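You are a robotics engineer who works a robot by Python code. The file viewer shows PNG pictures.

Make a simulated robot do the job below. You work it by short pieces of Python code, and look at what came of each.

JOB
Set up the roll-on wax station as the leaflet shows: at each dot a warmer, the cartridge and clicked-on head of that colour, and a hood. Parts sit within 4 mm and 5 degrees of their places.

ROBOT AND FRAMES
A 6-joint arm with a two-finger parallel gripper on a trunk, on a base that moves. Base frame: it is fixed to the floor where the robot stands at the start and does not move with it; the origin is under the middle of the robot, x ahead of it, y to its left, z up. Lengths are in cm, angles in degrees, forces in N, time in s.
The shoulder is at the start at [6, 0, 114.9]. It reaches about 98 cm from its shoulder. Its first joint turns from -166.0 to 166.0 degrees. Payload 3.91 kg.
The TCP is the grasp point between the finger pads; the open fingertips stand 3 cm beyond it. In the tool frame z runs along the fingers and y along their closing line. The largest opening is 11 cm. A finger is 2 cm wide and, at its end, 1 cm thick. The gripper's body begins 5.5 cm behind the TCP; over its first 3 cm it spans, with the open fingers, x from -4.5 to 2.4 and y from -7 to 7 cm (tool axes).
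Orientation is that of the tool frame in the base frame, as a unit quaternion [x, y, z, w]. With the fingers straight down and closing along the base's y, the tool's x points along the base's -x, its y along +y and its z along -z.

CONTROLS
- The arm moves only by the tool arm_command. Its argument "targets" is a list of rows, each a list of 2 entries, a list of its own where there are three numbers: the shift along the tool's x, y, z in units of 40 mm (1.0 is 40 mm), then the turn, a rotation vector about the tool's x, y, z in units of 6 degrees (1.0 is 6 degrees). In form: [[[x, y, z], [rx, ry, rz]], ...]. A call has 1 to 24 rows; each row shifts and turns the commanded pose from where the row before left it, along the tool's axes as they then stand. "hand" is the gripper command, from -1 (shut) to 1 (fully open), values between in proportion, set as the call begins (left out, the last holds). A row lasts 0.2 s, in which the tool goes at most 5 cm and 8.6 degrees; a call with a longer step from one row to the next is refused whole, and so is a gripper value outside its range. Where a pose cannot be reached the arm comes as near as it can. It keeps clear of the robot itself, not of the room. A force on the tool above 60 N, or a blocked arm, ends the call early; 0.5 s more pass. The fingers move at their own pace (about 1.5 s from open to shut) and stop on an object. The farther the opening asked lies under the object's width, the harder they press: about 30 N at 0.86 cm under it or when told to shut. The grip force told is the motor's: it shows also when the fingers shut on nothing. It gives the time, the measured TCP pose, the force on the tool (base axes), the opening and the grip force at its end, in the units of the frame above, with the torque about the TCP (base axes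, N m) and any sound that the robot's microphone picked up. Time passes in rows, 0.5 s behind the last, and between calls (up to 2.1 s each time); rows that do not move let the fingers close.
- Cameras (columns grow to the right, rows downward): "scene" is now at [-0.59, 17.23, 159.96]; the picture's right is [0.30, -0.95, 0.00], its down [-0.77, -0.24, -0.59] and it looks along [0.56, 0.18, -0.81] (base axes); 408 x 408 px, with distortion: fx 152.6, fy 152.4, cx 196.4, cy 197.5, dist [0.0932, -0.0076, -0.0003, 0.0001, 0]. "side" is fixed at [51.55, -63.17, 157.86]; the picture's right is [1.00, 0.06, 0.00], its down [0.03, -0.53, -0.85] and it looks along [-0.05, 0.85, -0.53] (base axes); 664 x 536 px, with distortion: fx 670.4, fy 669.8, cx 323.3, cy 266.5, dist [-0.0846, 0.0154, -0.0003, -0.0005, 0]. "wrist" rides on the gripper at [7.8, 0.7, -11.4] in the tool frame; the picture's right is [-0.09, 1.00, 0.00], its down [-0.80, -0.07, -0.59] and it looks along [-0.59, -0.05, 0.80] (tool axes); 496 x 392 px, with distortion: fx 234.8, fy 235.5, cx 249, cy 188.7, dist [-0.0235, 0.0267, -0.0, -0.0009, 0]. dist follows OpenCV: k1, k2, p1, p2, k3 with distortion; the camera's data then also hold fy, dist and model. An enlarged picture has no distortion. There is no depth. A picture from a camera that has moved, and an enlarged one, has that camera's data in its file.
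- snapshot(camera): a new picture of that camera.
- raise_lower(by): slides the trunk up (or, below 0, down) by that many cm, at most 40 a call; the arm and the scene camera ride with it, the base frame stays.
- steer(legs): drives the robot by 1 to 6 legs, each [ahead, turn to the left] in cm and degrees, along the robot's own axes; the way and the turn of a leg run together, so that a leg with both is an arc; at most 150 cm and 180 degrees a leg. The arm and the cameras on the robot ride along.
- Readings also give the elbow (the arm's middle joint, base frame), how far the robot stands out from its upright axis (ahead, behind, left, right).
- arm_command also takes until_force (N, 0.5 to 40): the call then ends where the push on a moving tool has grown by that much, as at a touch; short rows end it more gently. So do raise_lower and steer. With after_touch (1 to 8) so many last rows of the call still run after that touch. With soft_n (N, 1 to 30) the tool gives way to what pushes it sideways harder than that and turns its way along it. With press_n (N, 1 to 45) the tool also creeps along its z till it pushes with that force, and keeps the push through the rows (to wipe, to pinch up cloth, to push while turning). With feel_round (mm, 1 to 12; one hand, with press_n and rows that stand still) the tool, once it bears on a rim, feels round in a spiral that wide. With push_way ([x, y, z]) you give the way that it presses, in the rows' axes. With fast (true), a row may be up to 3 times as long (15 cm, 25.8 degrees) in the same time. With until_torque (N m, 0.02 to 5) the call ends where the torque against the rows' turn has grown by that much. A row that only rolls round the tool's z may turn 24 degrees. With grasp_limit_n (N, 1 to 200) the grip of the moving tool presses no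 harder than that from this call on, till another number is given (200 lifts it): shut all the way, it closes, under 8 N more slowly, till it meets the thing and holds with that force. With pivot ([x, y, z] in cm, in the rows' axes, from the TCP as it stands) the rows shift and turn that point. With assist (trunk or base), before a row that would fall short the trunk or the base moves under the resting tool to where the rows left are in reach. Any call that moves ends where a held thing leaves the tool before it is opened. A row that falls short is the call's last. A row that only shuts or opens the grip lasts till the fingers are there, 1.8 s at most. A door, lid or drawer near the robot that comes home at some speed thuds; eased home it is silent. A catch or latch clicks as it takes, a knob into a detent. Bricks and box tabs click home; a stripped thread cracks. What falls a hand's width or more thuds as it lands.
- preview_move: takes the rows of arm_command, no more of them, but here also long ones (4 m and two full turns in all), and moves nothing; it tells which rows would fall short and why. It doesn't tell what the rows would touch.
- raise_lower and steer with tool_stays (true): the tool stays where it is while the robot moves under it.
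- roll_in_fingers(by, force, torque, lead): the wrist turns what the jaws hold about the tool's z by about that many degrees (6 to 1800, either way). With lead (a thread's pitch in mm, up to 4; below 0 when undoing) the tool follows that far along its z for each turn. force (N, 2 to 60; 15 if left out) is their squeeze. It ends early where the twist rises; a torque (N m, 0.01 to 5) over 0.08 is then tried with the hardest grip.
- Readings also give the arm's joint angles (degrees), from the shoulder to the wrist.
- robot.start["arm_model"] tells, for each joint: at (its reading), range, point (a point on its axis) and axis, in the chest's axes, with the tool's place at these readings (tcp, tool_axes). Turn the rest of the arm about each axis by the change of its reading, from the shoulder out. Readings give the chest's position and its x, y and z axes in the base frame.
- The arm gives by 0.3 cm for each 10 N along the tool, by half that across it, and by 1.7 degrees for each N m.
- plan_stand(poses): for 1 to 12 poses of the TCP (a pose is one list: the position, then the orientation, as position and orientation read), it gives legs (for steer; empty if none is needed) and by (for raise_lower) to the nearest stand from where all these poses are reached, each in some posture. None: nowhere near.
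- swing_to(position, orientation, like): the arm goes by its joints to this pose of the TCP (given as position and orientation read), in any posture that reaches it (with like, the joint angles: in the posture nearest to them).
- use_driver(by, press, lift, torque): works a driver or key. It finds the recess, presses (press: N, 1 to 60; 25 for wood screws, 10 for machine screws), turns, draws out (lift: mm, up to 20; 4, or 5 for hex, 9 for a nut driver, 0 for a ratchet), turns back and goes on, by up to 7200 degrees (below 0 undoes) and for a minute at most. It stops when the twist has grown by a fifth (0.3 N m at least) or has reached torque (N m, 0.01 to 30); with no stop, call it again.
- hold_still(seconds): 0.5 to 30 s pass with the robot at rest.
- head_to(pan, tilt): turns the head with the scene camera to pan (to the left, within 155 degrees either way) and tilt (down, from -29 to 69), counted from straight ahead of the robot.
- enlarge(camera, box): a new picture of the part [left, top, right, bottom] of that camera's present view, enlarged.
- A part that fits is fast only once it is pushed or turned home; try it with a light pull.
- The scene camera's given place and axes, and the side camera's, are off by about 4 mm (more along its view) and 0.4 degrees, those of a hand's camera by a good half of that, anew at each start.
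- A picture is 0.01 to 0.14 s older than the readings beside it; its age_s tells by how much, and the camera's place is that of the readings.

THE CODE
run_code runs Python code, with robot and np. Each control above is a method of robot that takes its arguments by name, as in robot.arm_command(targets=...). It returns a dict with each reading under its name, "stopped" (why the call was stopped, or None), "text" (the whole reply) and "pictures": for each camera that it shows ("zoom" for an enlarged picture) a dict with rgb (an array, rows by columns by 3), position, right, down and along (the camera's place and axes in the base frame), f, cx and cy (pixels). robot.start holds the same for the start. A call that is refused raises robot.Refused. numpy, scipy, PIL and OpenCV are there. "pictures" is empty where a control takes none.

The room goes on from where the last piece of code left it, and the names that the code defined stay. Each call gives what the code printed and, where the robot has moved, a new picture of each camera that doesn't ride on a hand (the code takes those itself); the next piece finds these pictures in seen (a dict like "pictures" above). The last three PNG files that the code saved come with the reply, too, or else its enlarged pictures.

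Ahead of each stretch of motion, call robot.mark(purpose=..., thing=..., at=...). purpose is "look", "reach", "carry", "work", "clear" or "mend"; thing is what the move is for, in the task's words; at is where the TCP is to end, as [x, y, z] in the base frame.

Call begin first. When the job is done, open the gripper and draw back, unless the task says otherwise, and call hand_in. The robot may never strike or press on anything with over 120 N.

Request:
begin()

```text
The code runs in /workdir/runs/start0.
clock: 0.0
position: [37.45, -6.78, 115.59]
orientation: [0.001, 1.0, 0.0, 0.0]
ft_force: [-0.2, -0.4, -0.2]
ft_torque: [-0.06, 0.0, 0.02]
opening: 11.03
finger_force: 0.0
joint angles: [12.1, -5.1, 0.0, 131.6, 0.0, 53.6, -12.1]
elbow: [6.03, -0.25, 155.07]
trunk travel left (down, up): [-57.4, 3.6]
robot x, y, heading: [-0.2, -0.04, -0.1]
stands out: [42.7, 26.0, 26.4, 26.3]
chest position: [0.07, -0.02, 114.93]
chest axes: [[1.0, 0.0, 0.0], [0.0, 1.0, 0.0], [0.0, 0.0, 1.0]]
head pan, tilt: [17.5, 53.8]
at 0 s; pictures: scene, side
```

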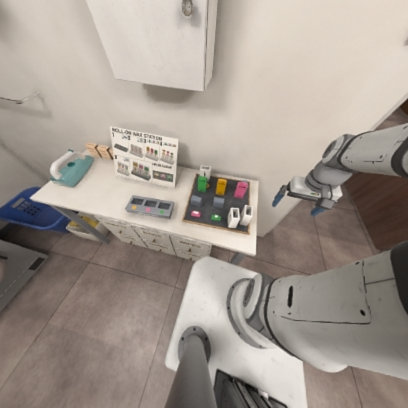

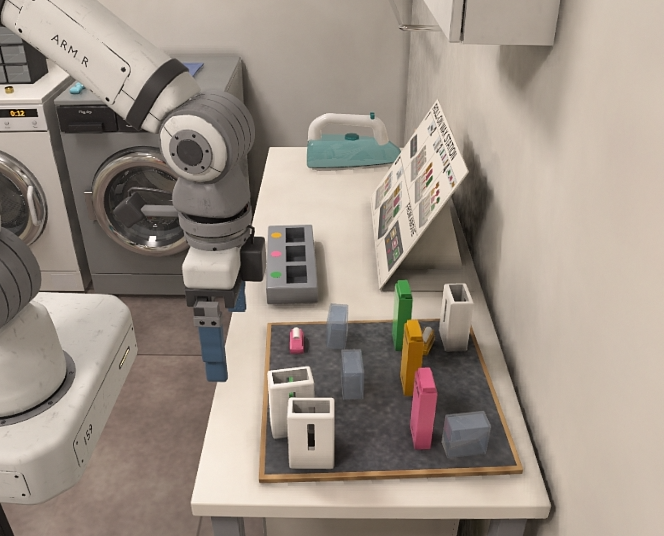

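```python
from PIL import Image
import cv2
def save(p,name):
    Image.fromarray(p['rgb'] if isinstance(p,dict) else p).save(name)
print(robot.start.keys())
print(robot.start['arm_model'])
r=robot.enlarge(camera='scene',box=[105,118,185,198]); z1=r['pictures']['zoom']; save(z1,'a.png'); print({k:v for k,v in z1.items() if k!='rgb'}, z1['rgb'].shape)
r=robot.enlarge(camera='scene',box=[178,158,258,238]); z2=r['pictures']['zoom']; save(z2,'b.png')
r=robot.enlarge(camera='side',box=[250,260,530,490]); z3=r['pictures']['zoom']; save(z3,'c.png')
```

```text
dict_keys(['stopped', 'text', 'clock', 'position', 'orientation', 'ft_force', 'ft_torque', 'opening', 'finger_force', 'joint angles', 'elbow', 'trunk travel left (down, up)', 'robot x, y, heading', 'stands out', 'chest position', 'chest axes', 'head pan, tilt', 'pictures', 'arm_model'])
{'at': [12.08, -5.12, 0.0, 131.56, -0.01, 53.55, -12.08], 'range': [[-164.0, 164.0], [-84.0, 118.0], [0.0, 0.0], [2.0, 147.0], [-164.0, 164.0], [-115.0, 115.0], [-172.0, 172.0]], 'point': [[6.0, 0.0, -15.98], [6.0, 0.0, 0.02], [4.95, 0.22, 11.97], [6.19, -0.04, 40.19], [17.7, -2.51, 36.2], [37.49, -6.74, 21.26], [37.49, -6.74, 14.26]], 'axis': [[0.0, 0.0, -1.0], [0.2093, 0.9778, 0.0], [0.0, 0.0, 0.0], [0.2093, 0.9778, 0.0], [0.7867, -0.1684, -0.594], [0.2093, 0.9779, -0.0001], [0.0001, -0.0001, -1.0]], 'slides': [False, False, False, False, False, False, False], 'tcp': [37.49, -6.75, 0.76], 'tool_axes': [[-1.0, 0.0, -0.0001], [0.0, 1.0, -0.0001], [0.0001, -0.0001, -1.0]]}
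{'position': array([ -0.59,  17.23, 159.96]), 'right': array([ 0.3008, -0.9537,  0.    ]), 'down': array([-0.77  , -0.2429, -0.5899]), 'along': array([ 0.5626,  0.1774, -0.8074]), 'f': 795.8, 'cx': 464.2, 'cy': 405.2, 'age_s': 0.086} (408, 408, 3)
at 0 s; pictures: a.png, b.png, c.png
```

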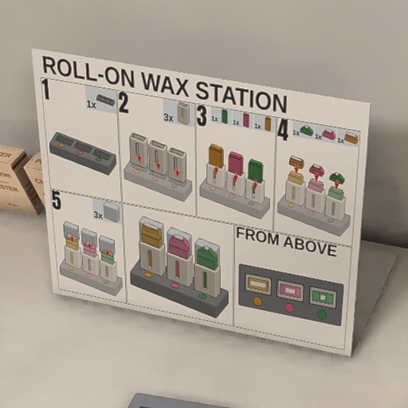

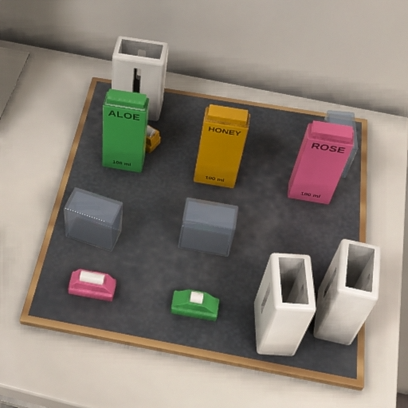

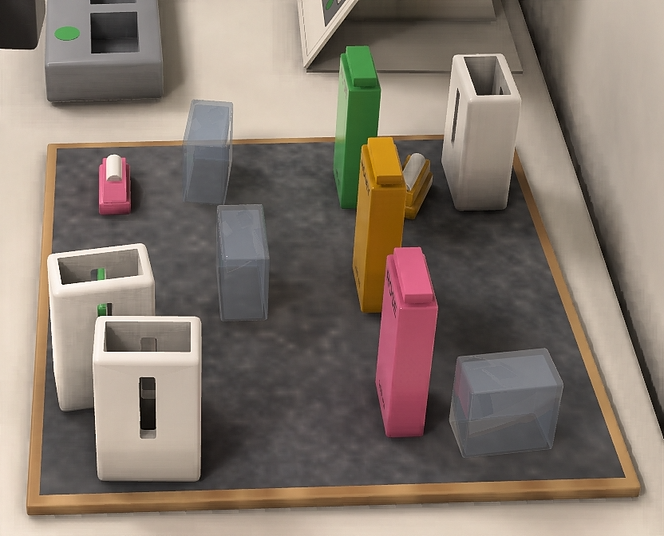

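```python
def zoom(cam,box,name=None,scale=1):
    r=robot.enlarge(camera=cam,box=[int(b) for b in box]); z=r['pictures']['zoom']
    if name:
        im=z['rgb']
        if scale!=1: im=cv2.resize(im,None,fx=scale,fy=scale,interpolation=cv2.INTER_CUBIC)
        save(im,name)
    return z
zoom('scene',[108,126,148,166],'a.png',2)
zoom('scene',[140,132,180,172],'b.png',2)
zoom('scene',[112,145,157,190],'c.png',2)
```

```text
at 0 s; pictures: a.png, b.png, c.png
```

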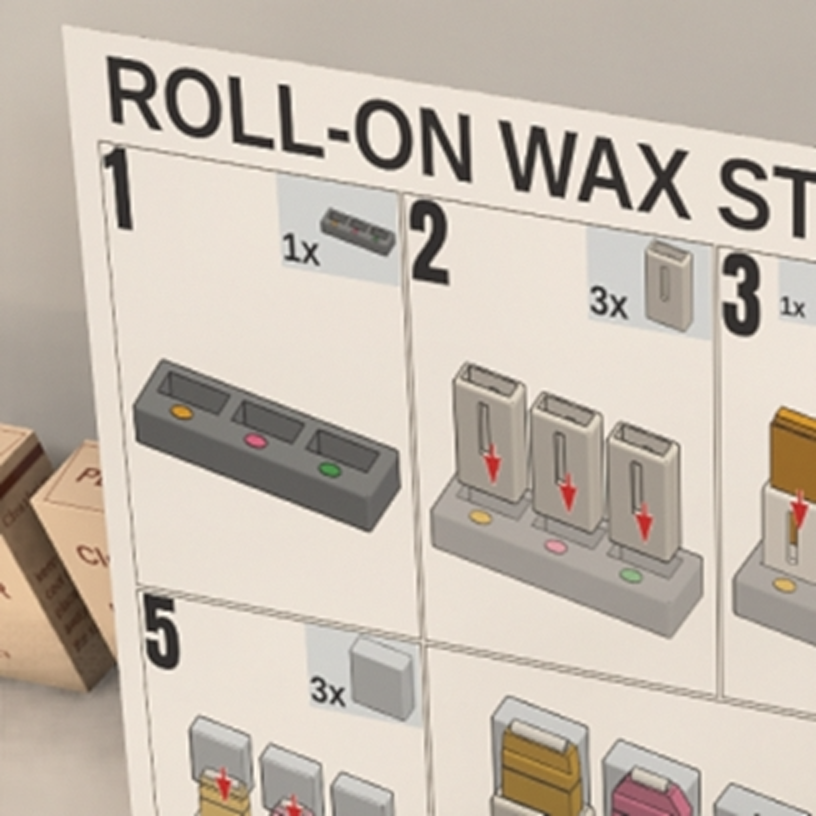

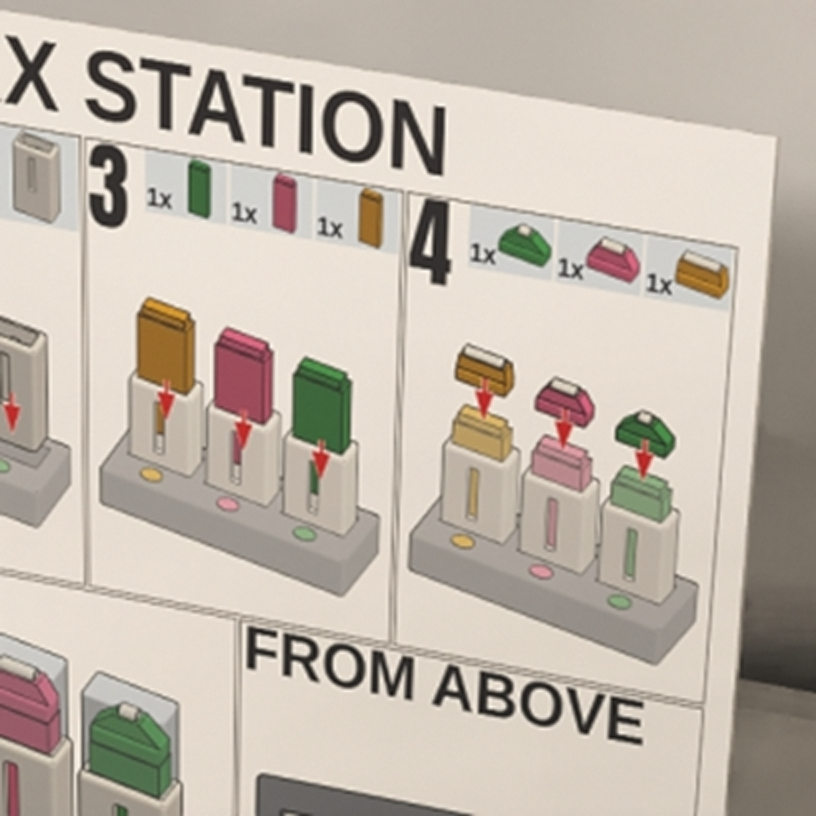

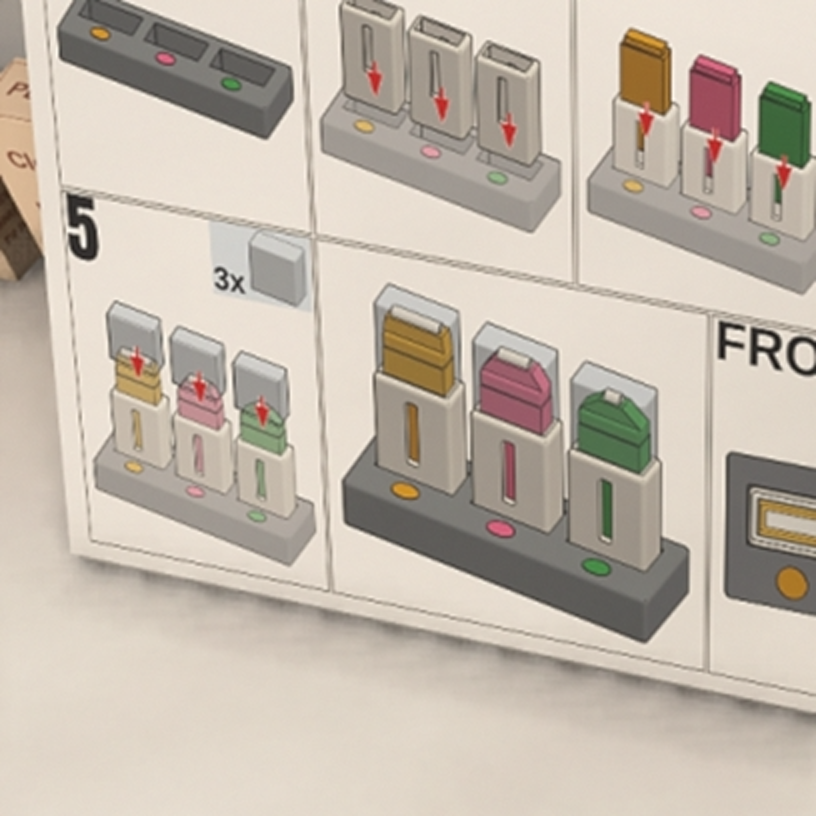

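```python
zoom('scene',[140,152,180,192],'a.png',2)
zb=zoom('scene',[120,178,180,238],'b.png',2)
zbs=zoom('side',[240,215,350,315],'c.png',1.5)
```

```text
at 0 s; pictures: a.png, b.png, c.png
```

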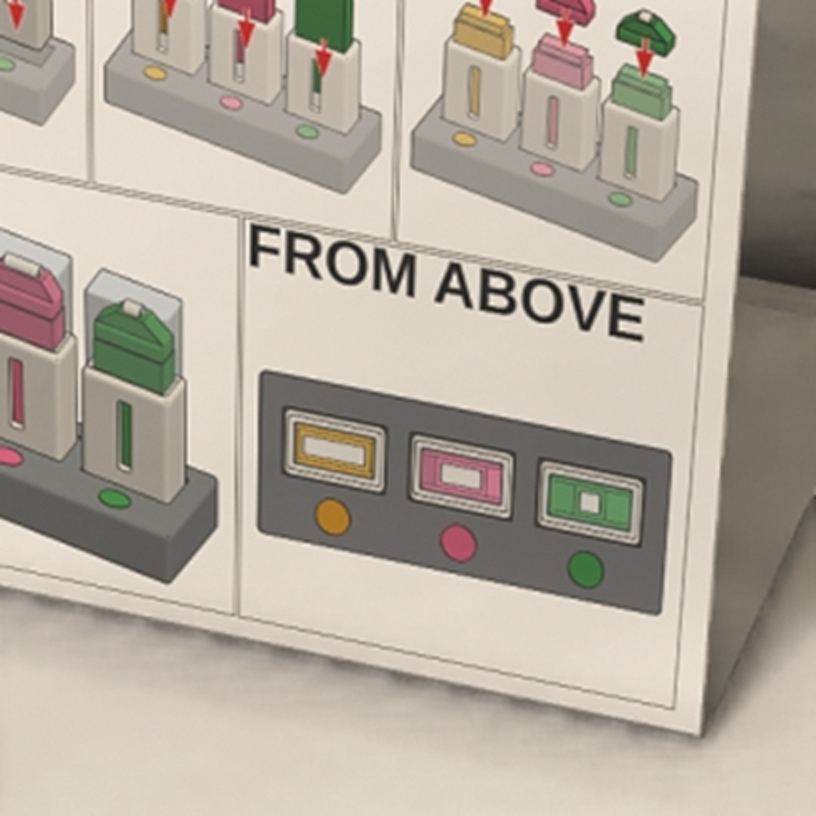

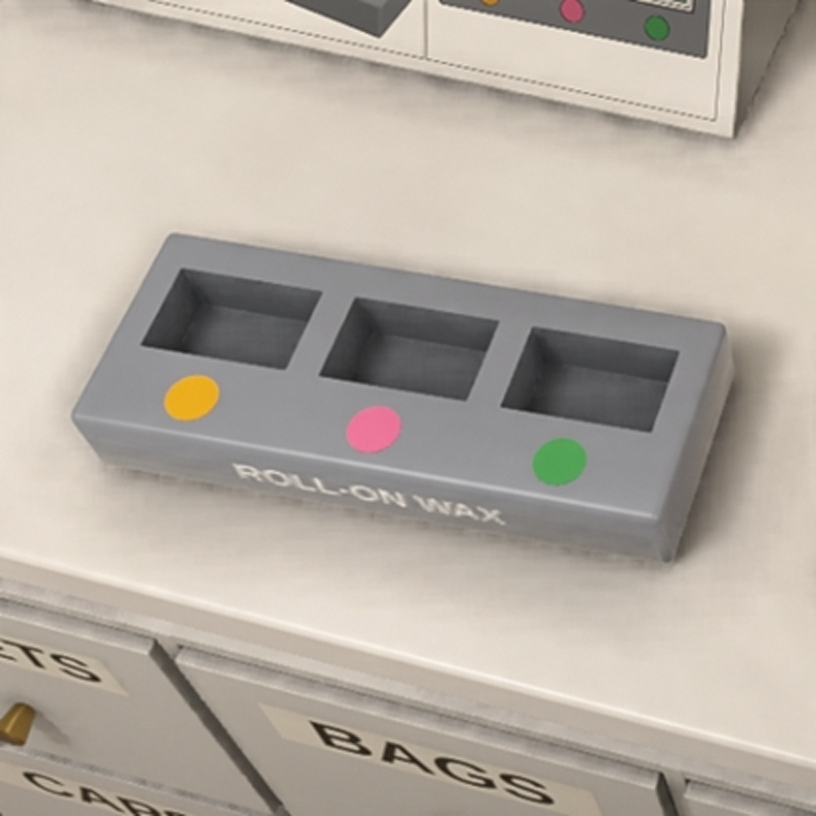

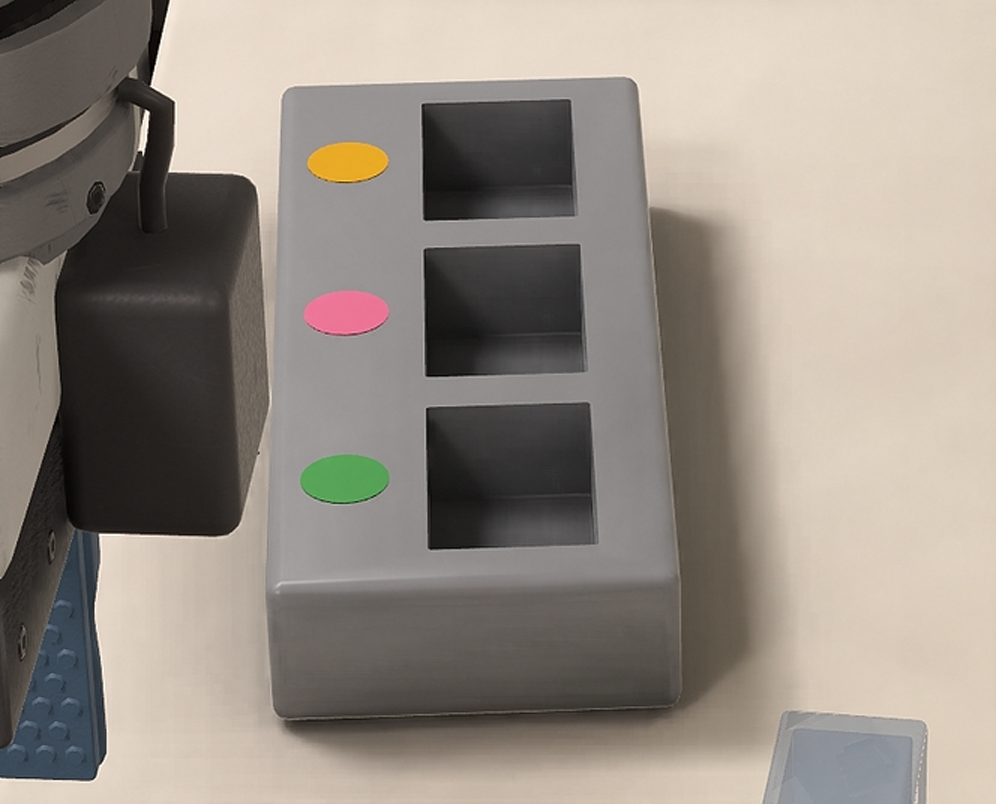

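```python
r=robot.snapshot(camera='wrist'); w0=r['pictures']['wrist']; print({k:v for k,v in w0.items() if k!='rgb'}); save(cv2.resize(w0['rgb'],None,fx=2,fy=2,interpolation=cv2.INTER_CUBIC),'a.png')
zs1=zoom('side',[255,355,375,475],'b.png',1.5)
zs2=zoom('side',[375,270,485,370],'c.png',1.5)
for z in (zb,zbs,zs1,zs2): print({k:v for k,v in z.items() if k!='rgb'}, z['rgb'].shape)
print({k:v for k,v in robot.start['pictures']['side'].items() if k!='rgb'})
```

```text
{'position': array([ 29.73,  -6.17, 127.11]), 'right': array([8.93e-02, 9.96e-01, 6.00e-04]), 'down': array([ 0.8006, -0.0721,  0.5948]), 'along': array([ 0.5925, -0.0526, -0.8039]), 'f': 234.8, 'cx': 249.0, 'cy': 188.7, 'fy': 235.5, 'dist': array([-0.0235,  0.0267, -0.    , -0.0009,  0.    ]), 'model': 'radial', 'age_s': 0.1}
{'position': array([ -0.59,  17.23, 159.96]), 'right': array([ 0.3008, -0.9537,  0.    ]), 'down': array([-0.77  , -0.2429, -0.5899]), 'along': array([ 0.5626,  0.1774, -0.8074]), 'f': 1042.5, 'cx': 514.9, 'cy': 132.9, 'age_s': 0.086} (408, 408, 3)
{'position': array([ 51.55, -63.17, 157.86]), 'right': array([0.9983, 0.0587, 0.    ]), 'down': array([ 0.0312, -0.5294, -0.8478]), 'along': array([-0.0498,  0.8463, -0.5303]), 'f': 3589.1, 'cx': 483.8, 'cy': 276.1, 'age_s': 0.084} (536, 664, 3)
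{'position': array([ 51.55, -63.17, 157.86]), 'right': array([0.9983, 0.0587, 0.    ]), 'down': array([ 0.0312, -0.5294, -0.8478]), 'along': array([-0.0498,  0.8463, -0.5303]), 'f': 2948.5, 'cx': 368.6, 'cy': -390.2, 'age_s': 0.084} (536, 664, 3)
{'position': array([ 51.55, -63.17, 157.86]), 'right': array([0.9983, 0.0587, 0.    ]), 'down': array([ 0.0312, -0.5294, -0.8478]), 'along': array([-0.0498,  0.8463, -0.5303]), 'f': 3564.8, 'cx': -238.8, 'cy': -18.8, 'age_s': 0.084} (536, 664, 3)
{'position': array([ 51.55, -63.17, 157.86]), 'right': array([0.9983, 0.0587, 0.    ]), 'down': array([ 0.0312, -0.5294, -0.8478]), 'along': array([-0.0498,  0.8463, -0.5303]), 'f': 670.4, 'cx': 323.3, 'cy': 266.5, 'fy': 669.8, 'dist': array([-0.0846,  0.0154, -0.0003, -0.0005,  0.    ]), 'model': 'radial', 'age_s': 0.084}
at 0 s; pictures: a.png, b.png, c.png
```

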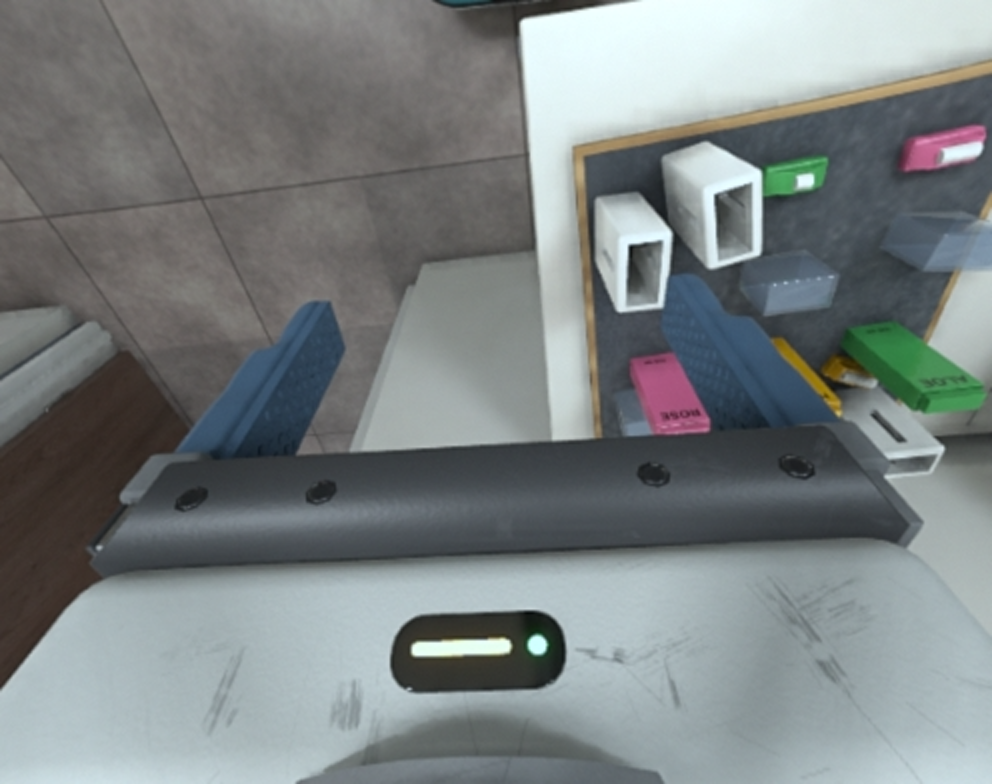

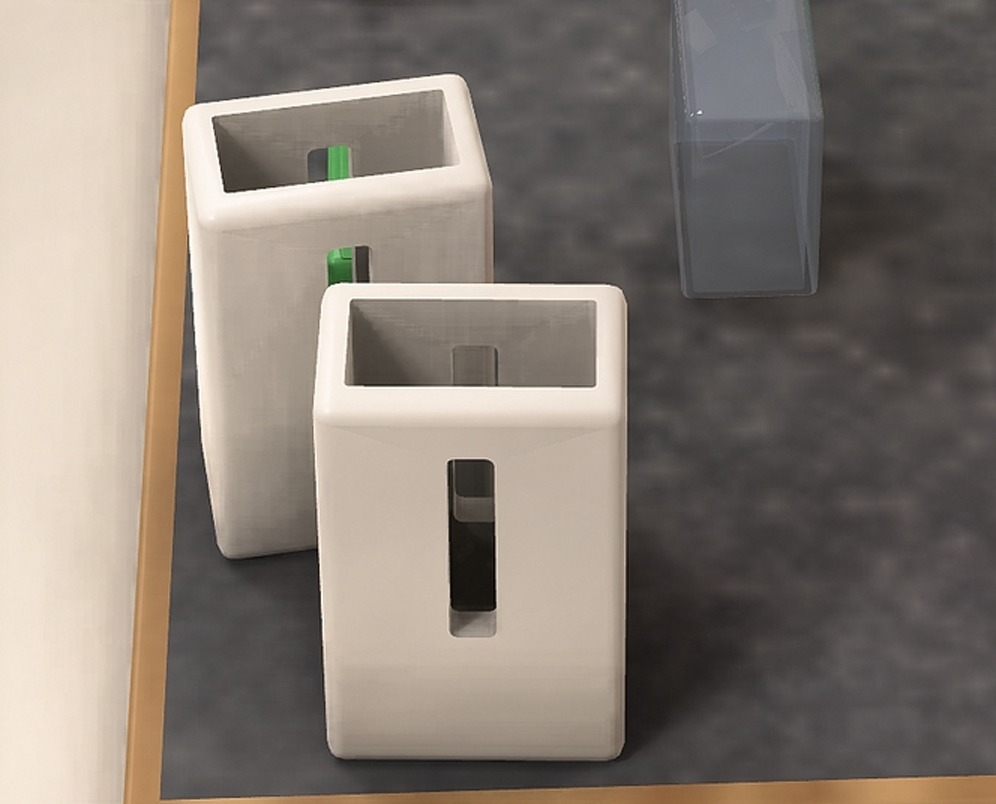

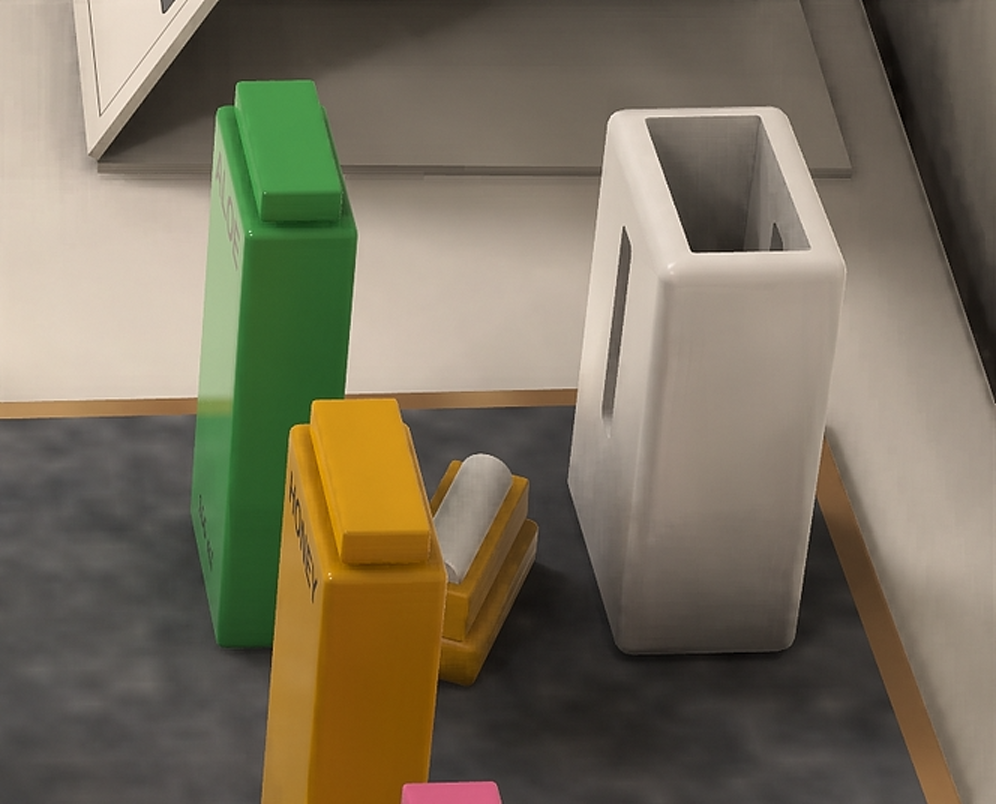

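```python
from scipy.spatial.transform import Rotation as Rot
from scipy.optimize import least_squares
np.set_printoptions(precision=2,suppress=True,linewidth=160)
def camR(p):
    R=np.array([p['right'],p['down'],p['along']]).T
    u,s,vt=np.linalg.svd(R); return u@vt
def Kmat(p): return np.array([[p['f'],0,p['cx']],[0,p.get('fy',p['f']),p['cy']],[0,0,1.]])
def ray(p,u,v):
    if 'dist' in p:
        x=cv2.undistortPoints(np.array([[[u,v]]],float),Kmat(p),np.array(p['dist'],float))[0,0]
    else: x=[(u-p['cx'])/p['f'],(v-p['cy'])/p['f']]
    d=camR(p)@np.array([x[0],x[1],1.]); return np.array(p['position'],float),d/np.linalg.norm(d)
def proj(p,P):
    P=np.atleast_2d(np.array(P,float)); c=(P-p['position'])@camR(p)
    x=c[:,0]/c[:,2]; y=c[:,1]/c[:,2]
    if 'dist' in p:
        k1,k2,p1,p2,k3=p['dist']; r2=x*x+y*y; f=1+k1*r2+k2*r2*r2+k3*r2**3
        x,y=x*f+2*p1*x*y+p2*(r2+2*x*x), y*f+p1*(r2+2*y*y)+2*p2*x*y
    return np.stack([p['f']*x+p['cx'],p.get('fy',p['f'])*y+p['cy']],1)
def onz(p,u,v,z):
    o,d=ray(p,u,v); return o+d*(z-o[2])/d[2]
def tri(obs):
    A=np.zeros((3,3));b=np.zeros(3);rs=[]
    for p,u,v in obs:
        o,d=ray(p,u,v);M=np.eye(3)-np.outer(d,d);A+=M;b+=M@o;rs.append((o,M))
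    X=np.linalg.solve(A,b); return X,np.array([np.linalg.norm(M@(X-o)) for o,M in rs])
def us(uv,s): return ((uv[0]+.5)/s-.5,(uv[1]+.5)/s-.5)
sc=[(141,346),(182,269),(322,291),(290,369),(319,374),(356,298),(499,321),(469,400),(501,406),(532,327),(679,351),(654,432)]
sd=[(422,103),(571,99),(577,215),(423,220),(424,249),(580,244),(587,371),(425,377),(426,407),(590,402),(598,544),(428,550)]
# order: scene FL(-x,+y), BL(+x,+y), BR(+x,-y), FR(-x,-y)
for a,b in zip(sc,sd):
    print(*tri([(zb,*us(a,2)),(zbs,*us(b,1.5))]))
print('tray corners')
print(*tri([(z2,20,322),(z3,48,143)]))
print(*tri([(z2,364,387),(z3,26,505),(w0,*us((573,146),2))]))
print(*tri([(z2,368,119),(z3,639,486)]))
```

```text
[35.47 68.57 85.52] [0.27 0.27]
[39.6  69.06 85.51] [0.27 0.27]
[40.34 62.53 85.56] [0.3 0.3]
[36.24 61.76 85.69] [0.28 0.28]
[36.42 60.52 85.54] [0.32 0.32]
[40.51 60.99 85.52] [0.26 0.26]
[41.24 54.46 85.57] [0.27 0.27]
[37.14 53.83 85.63] [0.28 0.28]
[37.31 52.44 85.59] [0.27 0.27]
[41.42 53.   85.53] [0.25 0.25]
[42.16 46.43 85.55] [0.26 0.26]
[38.06 45.79 85.63] [0.26 0.26]
tray corners
[35.23 37.19 82.25] [0.09 0.09]
[38.62 -0.04 82.47] [0.43 0.04 0.47]
[76.61  3.75 82.72] [0.27 0.27]
at 0 s; pictures: none, as the robot has not moved
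```

```python
zw1=zoom('wrist',[285,60,425,165],'a.png',2)
zc1=zoom('scene',[220,198,260,238],'b.png',2)
zc2=zoom('scene',[188,159,228,199],'c.png',2)
```

```text
at 0 s; pictures: a.png, b.png, c.png
```

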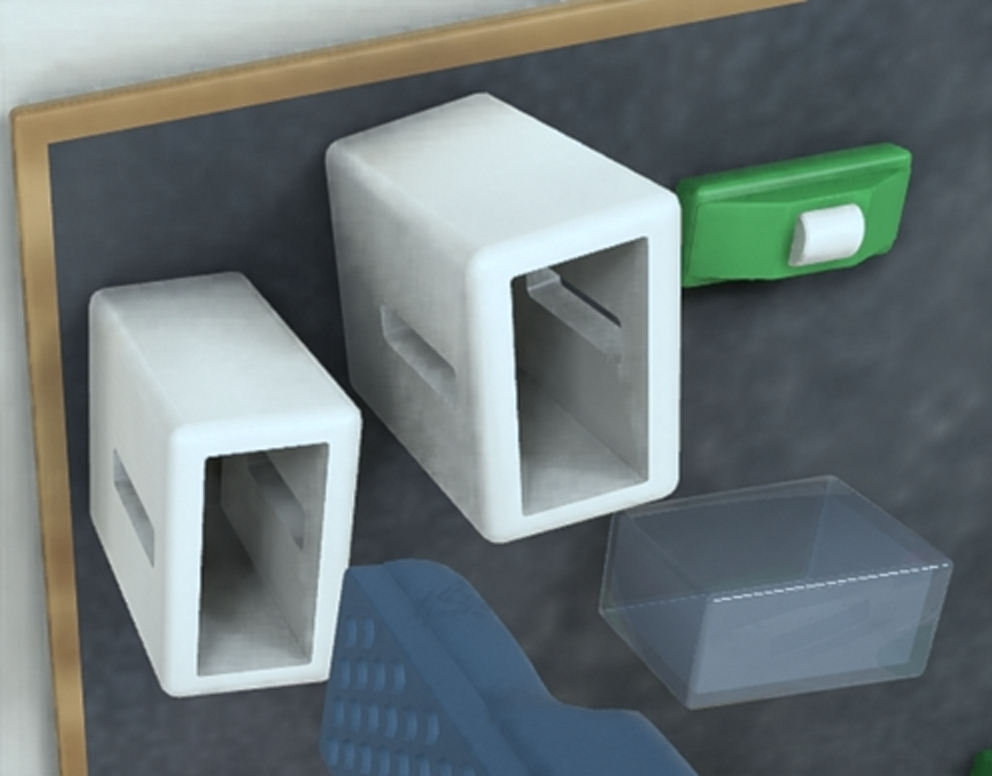

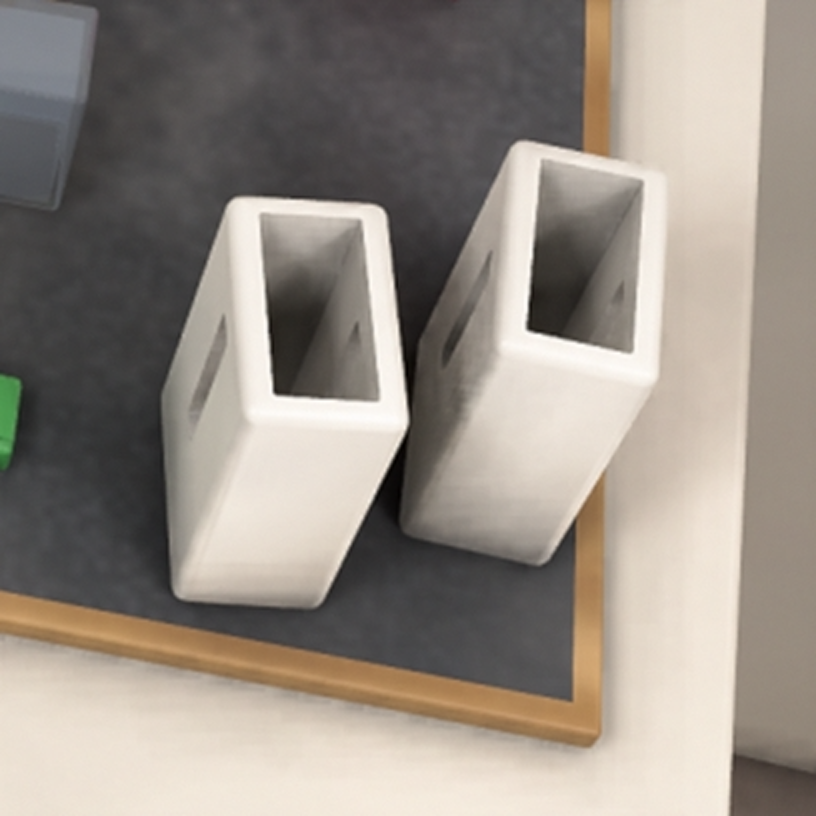

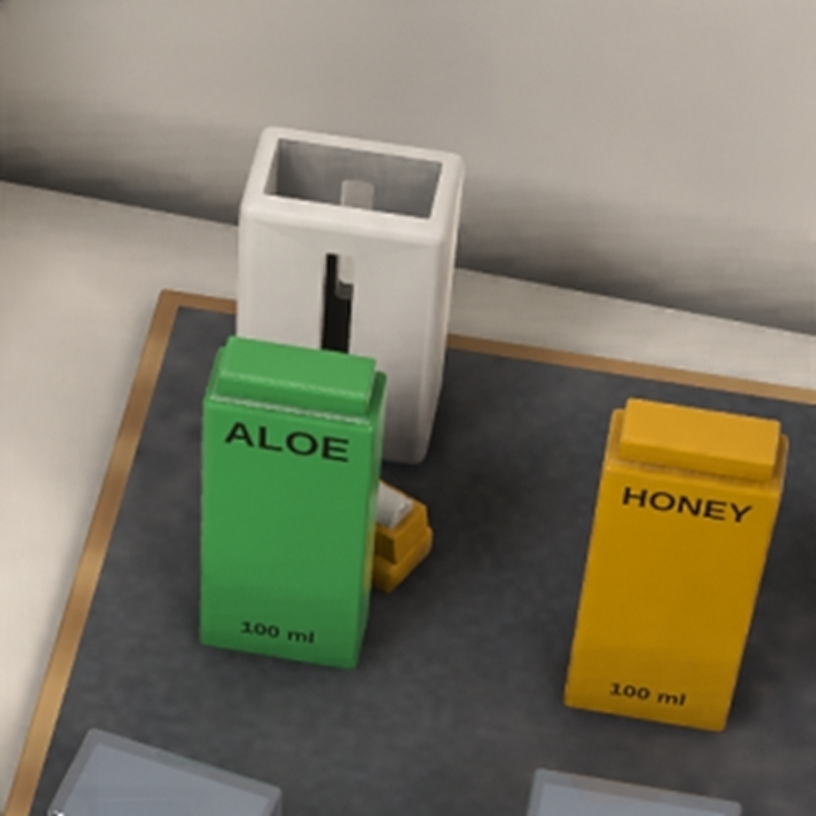

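```python
zs3=zoom('side',[270,295,385,405],'a.png',1.5)
zs4=zoom('side',[390,360,505,465],'b.png',1.5)
zc3=zoom('scene',[185,190,227,232],'c.png',2)
zc4=zoom('scene',[213,170,255,212])
```

```text
at 0 s; pictures: a.png, b.png, c.png
```

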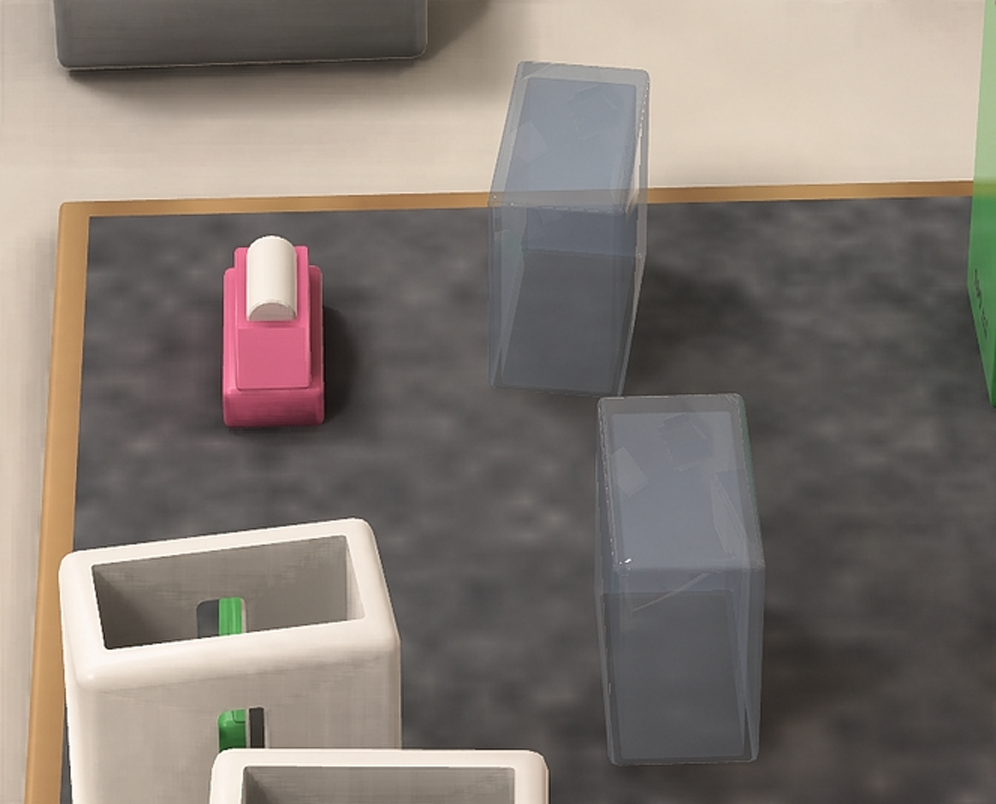

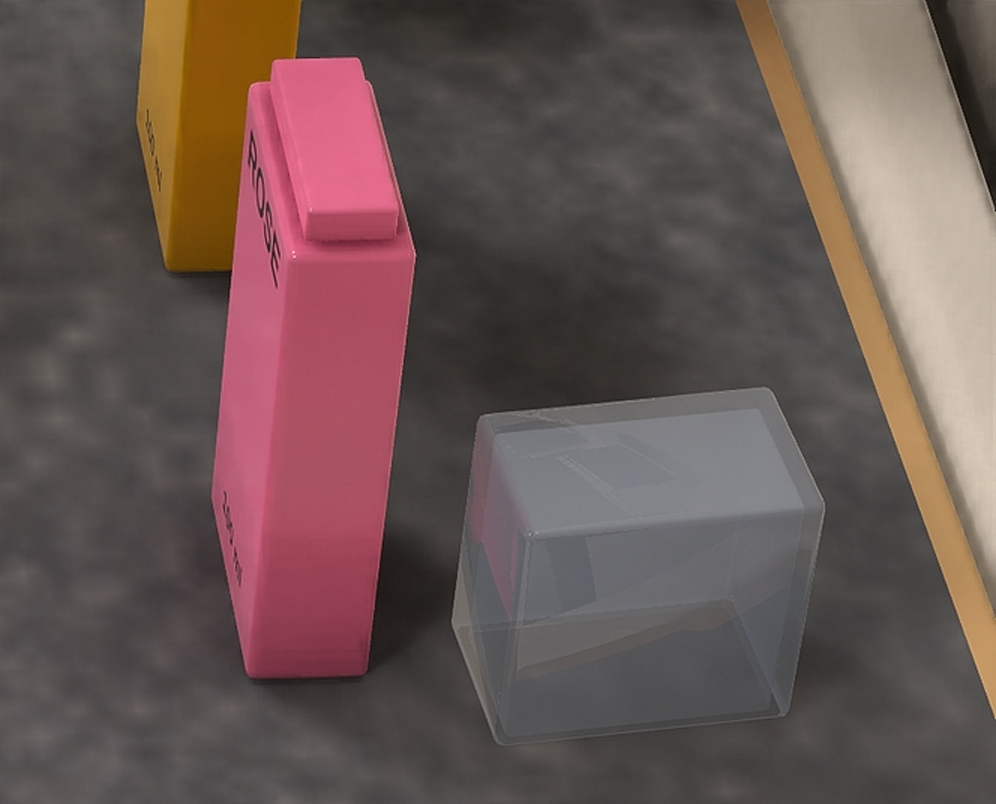

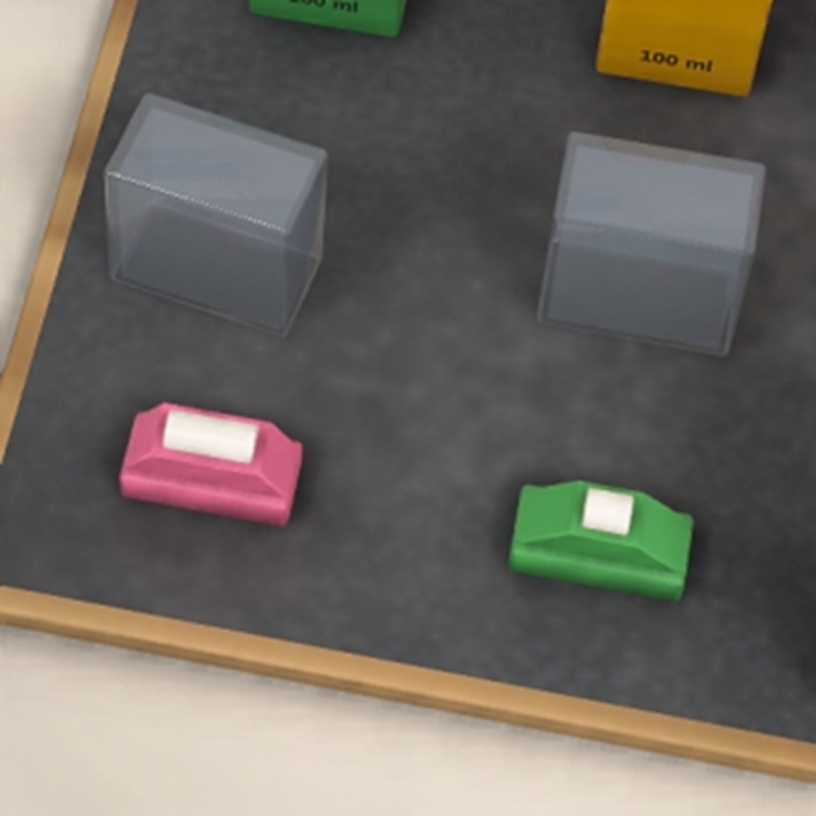

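```python
for z in (z1,z2,zb,zc1,zc2,zc3,zc4): z['cam']='scene'
for z in (z3,zbs,zs1,zs2,zs3,zs4): z['cam']='side'
for z in (w0,zw1): z['cam']='wrist'
PT={}
def addpt(name,pic,uv,s): PT.setdefault(name,[]).append((pic,*us(uv,s)))
for i,(a,b) in enumerate(zip(sc,sd)):
    addpt(f'S{i//4}_{i%4}',zb,a,2); addpt(f'S{i//4}_{i%4}',zbs,b,1.5)
# corner order (-x,+y),(+x,+y),(+x,-y),(-x,-y)
def add4(n,pic,s,pts):
    for i,p in enumerate(pts):
        if p is not None: addpt(f'{n}_{i}',pic,p,s)
add4('WA',zs1,1.5,[(350,299),(596,300),(597,387),(344,385)])
add4('WA',zc1,2,[(526,329),(541,158),(644,180),(633,354)])
add4('WA',zw1,2,[(329,442),(311,664),(197,677),(205,456)])
add4('WB',zs1,1.5,[(212,116),(443,89),(459,164),(223,193)])
add4('WB',zc1,2,[(274,395),(259,212),(363,218),(380,402)])
add4('WB',zw1,2,[(649,235),(648,482),(523,517),(511,277)])
add4('WC',zs2,1.5,[(645,117),(758,114),(811,249),(691,253)])
add4('WC',zc2,2,[(264,193),(281,138),(443,162),(431,219)])
add4('CG',zs2,1.5,[(235,81),(314,80),(343,192),(261,193)])
add4('CG',zc2,2,[(219,372),(231,336),(377,358),(368,396)])
add4('CY',zs2,1.5,[(312,400),(397,398),(431,532),(342,534)])
add4('CY',zc2,2,[(620,440),(628,399),(781,421),(776,463)])
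add4('HA',zs3,1.5,[(518,61),(649,68),(631,210),(491,203)])
add4('HA',zc3,2,[(104,172),(148,93),(329,151),(288,232)])
add4('HB',zs3,1.5,[(598,397),(743,393),(765,567),(614,570)])
add4('HB',zc3,2,[(554,222),(570,131),(767,163),(755,256)])
add4('HB',zw1,2,[(953,562),(923,678),(690,711),(708,598)])
addpt('T0',zs3,(90,216),1.5); addpt('T0',z2,(29,316),1)
addpt('T1',zs1,(160,799),1.5); addpt('T1',zc1,(572,701),2); addpt('T1',zw1,(48,143),2)
def corr(p,c):
    q=dict(p); R=camR(p); q['position']=np.array(p['position'])+R@c[:3]
    R2=R@Rot.from_rotvec(np.radians(c[3:6])).as_matrix(); q['right'],q['down'],q['along']=R2.T; return q
names=list(PT); X0=np.array([tri(PT[n])[0] for n in names])
cams=['scene','side','wrist']
pri={'scene':np.array([.3,.3,.5,.3,.3,.3]),'side':np.array([.3,.3,.5,.3,.3,.3]),'wrist':np.array([.17,.17,.3,.17,.17,.17])}
def res(x):
    C={c:x[6*i:6*i+6] for i,c in enumerate(cams)}; X=x[18:].reshape(-1,3); out=[C[c]/pri[c] for c in cams]
    for n,P in zip(names,X):
        for p,u,v in PT[n]: out.append((proj(corr(p,C[p['cam']]),P)[0]-[u,v])/(0.7 if n[0] in 'SWT' else 1.5))
    for g in 'SWCH':
        zz=np.array([P[2] for n,P in zip(names,X) if n[0]==g]); out.append((zz-zz.mean())/0.02)
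    return np.concatenate(out)
s=least_squares(res,np.r_[np.zeros(18),X0.ravel()])
CAL={c:s.x[6*i:6*i+6] for i,c in enumerate(cams)}; print(CAL, s.cost)
XP=dict(zip(names,s.x[18:].reshape(-1,3)))
for g in ['S0','S1','S2','WA','WB','WC','CG','CY','HA','HB']:
    P=np.array([XP[f'{g}_{i}'] for i in range(4)]); ex=(P[1]-P[0]+P[2]-P[3])/2; ey=(P[0]-P[3]+P[1]-P[2])/2
    print(g,P.mean(0),'size',round(np.linalg.norm(ex),2),round(np.linalg.norm(ey),2),'yaw',round(np.degrees(np.arctan2(ex[1],ex[0])),1),round(np.degrees(np.arctan2(-ey[0],ey[1])),1))
print(XP['T0'],XP['T1'])
```

```text
{'scene': array([ 0.28, -0.08,  0.05, -0.25,  0.29,  0.11]), 'side': array([-0.27, -0.22, -0.62, -0.03,  0.12,  0.26]), 'wrist': array([ 0.11, -0.05,  0.32, -0.03,  0.02, -0.28])} 27.242392256958446
S0 [37.88 64.43 86.14] size 4.13 6.55 yaw 7.3 6.2
S1 [38.76 56.46 86.13] size 4.13 6.52 yaw 6.9 6.1
S2 [39.63 48.51 86.13] size 4.13 6.57 yaw 7.0 6.2
WA [45.77  3.66 93.46] size 5.16 2.54 yaw 2.5 2.5
WB [42.33  9.75 93.46] size 5.16 2.54 yaw 13.1 12.6
WC [69.22 32.56 93.47] size 2.52 5.14 yaw 5.5 5.2
CG [59.73 31.7  94.93] size 1.68 4.28 yaw 4.4 5.1
CY [60.77 20.23 94.92] size 1.69 4.31 yaw 5.0 5.0
HA [48.44 32.12 88.64] size 3.27 5.82 yaw -4.0 -3.5
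HB [51.27 19.37 88.64] size 3.28 5.83 yaw 5.6 5.1
[36.   35.68 83.  ] [39.17  0.45 82.92]
at 0 s; pictures: none, as the robot has not moved
```

```python
zg1=zoom('scene',[262,140,362,230],'a.png',2); zg1['cam']='scene'
zg2=zoom('side',[140,190,300,390],'b.png',1.5); zg2['cam']='side'
zg3=zoom('scene',[90,40,290,260],'c.png',2); zg3['cam']='scene'
S0=dict(robot.start['pictures']['side'],cam='side'); C0=dict(robot.start['pictures']['scene'],cam='scene')
cp=lambda p: corr(p,CAL[p['cam']])
print(tri([(cp(C0),204,91),(cp(S0),450,42)]),tri([(cp(C0),213,75),(cp(S0),555,45)]))
print(tri([(cp(C0),259,180),(cp(S0),549,507)]),tri([(cp(C0),256,255),(cp(S0),192,503)]))
```

```text
(array([ 63.97,  33.95, 135.45]), array([0.01, 0.01])) (array([ 79.04,  34.29, 135.46]), array([0.15, 0.15]))
(array([79.3 , -2.66, 82.3 ]), array([0.45, 0.45])) (array([29.45, -4.39, 81.75]), array([0.18, 0.18]))
at 0 s; pictures: a.png, b.png, c.png
```

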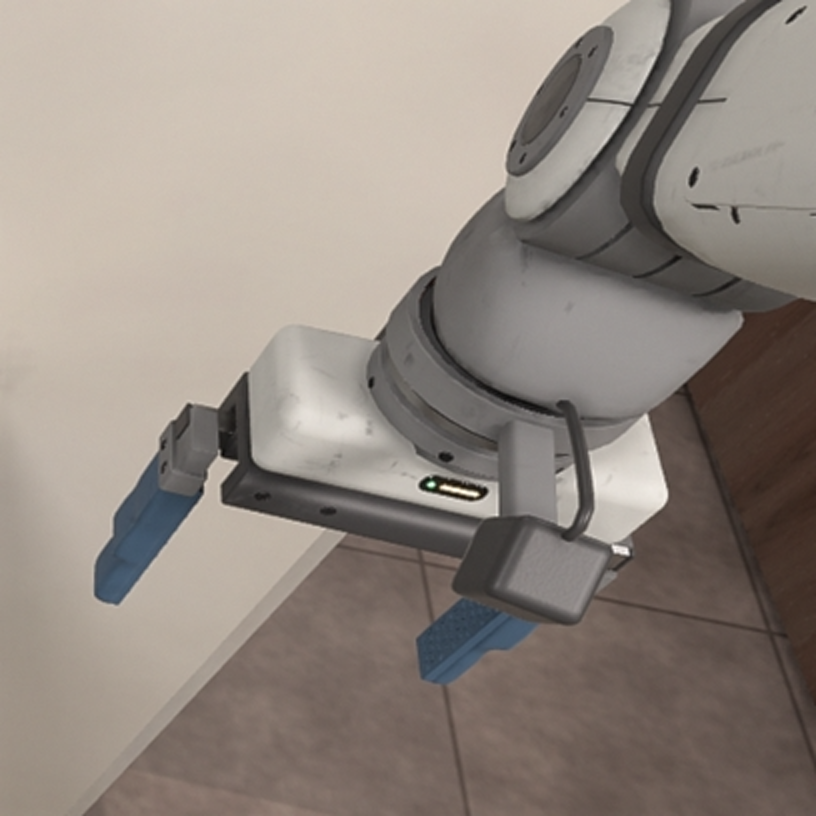

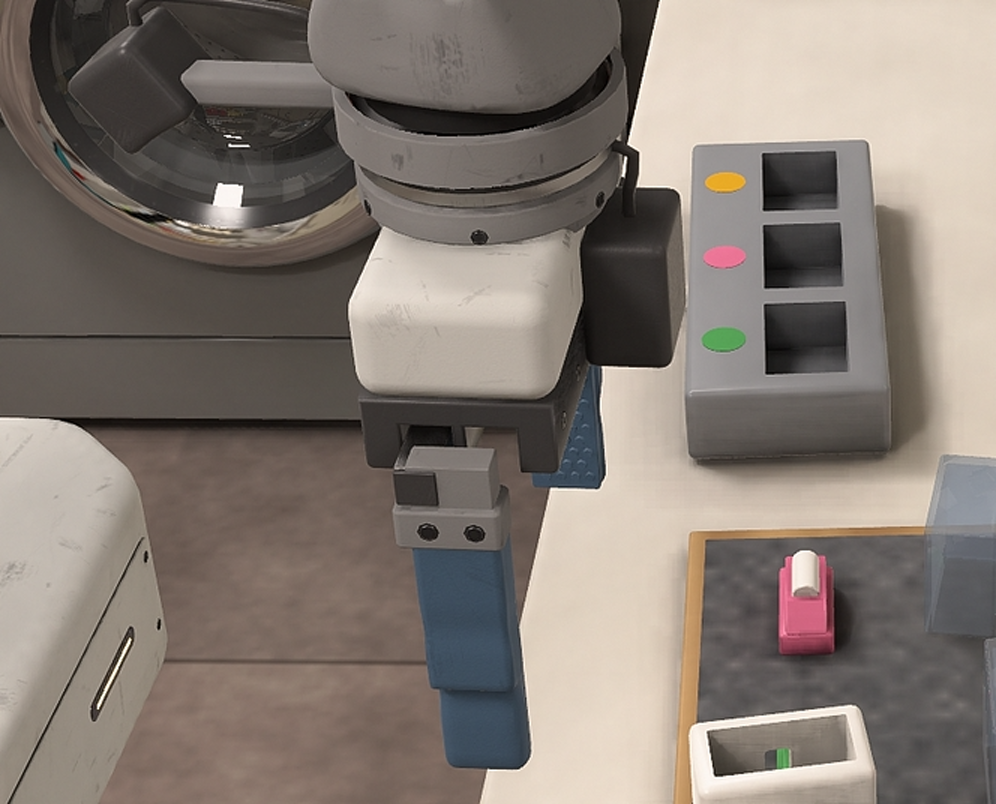

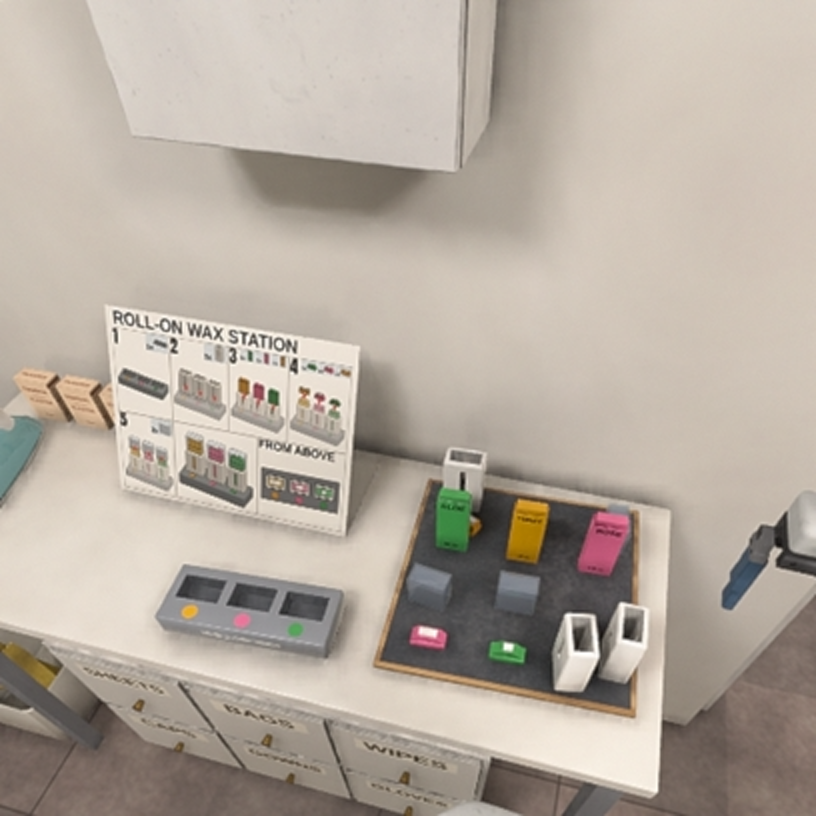

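```python
def Ryaw(y): return Rot.from_euler('z',y,degrees=True).as_matrix()@np.diag([-1.,1,-1])
def quat(y): return Rot.from_matrix(Ryaw(y)).as_quat().tolist()
def pose_of(r): return np.array(r['position'],float),Rot.from_quat(r['orientation']).as_matrix()
def ypr(R):
    e=Rot.from_matrix(R@np.diag([-1.,1,-1])).as_euler('zyx',degrees=True); return e  # yaw, tilt about y, tilt about x
def mkrows(p0,R0,poses):
    rows=[];p,R=p0,R0
    for q,Q in poses:
        rows.append([(R.T@(q-p)/4).tolist(),(np.degrees(Rot.from_matrix(R.T@Q).as_rotvec())/6).tolist()]);p,R=q,Q
    return rows
ps=[[37.9,64.6,110,96],[37.9,64.6,93,96],[69.2,32.6,93,95],[69.2,30,106,95],[63,31,86,70],[69,4,88,10],[45.8,3.7,93,2],[41,31,86,95]]
print(robot.plan_stand(poses=[p[:3]+quat(p[3]) for p in ps]))
p0,R0=pose_of(robot.start)
print(robot.preview_move(targets=mkrows(p0,R0,[(np.array(p[:3],float),Ryaw(p[3])) for p in ps]))['text'])
print(proj(cp(S0),[[37.5,-6.8,136.2],[37.5,-6.8,141.2]]))
print('pink cart',[onz(cp(zs4),*us(u,1.5),94.92) for u in [(272,58),(360,56),(398,210),(307,212)]])
print('hood C',[onz(cp(zs4),*us(u,1.5),88.64) for u in [(477,414),(770,386),(826,502),(528,535)]])
print('leaflet',tri([(cp(zg3),*us((346,535),2)),(cp(S0),381,288)]),tri([(cp(zg3),*us((360,347),2)),(cp(S0),467,170)]),tri([(cp(zg3),*us((105,305),2)),(cp(S0),437,98)]))
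```

```text
{'stopped': None, 'text': 'legs: [[0.0, -90.0], [-15.0, 0.0], [0.0, 90.0]]\nby: 0.0', 'legs': [[0.0, -90.0], [-15.0, 0.0], [0.0, 90.0]], 'by': 0.0, 'pictures': {}}
every row is in reach
[[206.09 137.81]
 [200.96  83.7 ]]
pink cart [array([60.78, 10.82, 94.92]), array([62.47, 10.97, 94.92]), array([62.82,  6.66, 94.92]), array([61.14,  6.52, 94.92])]
hood C [array([64.99,  7.9 , 88.64]), array([70.76,  8.96, 88.64]), array([71.35,  5.91, 88.64]), array([65.63,  4.76, 88.64])]
leaflet (array([56.58, 49.34, 82.7 ]), array([0.07, 0.07])) (array([ 71.15,  49.92, 108.65]), array([0.11, 0.11])) (array([ 69.57,  91.98, 108.6 ]), array([0.05, 0.05]))
at 0 s; pictures: scene, side
```

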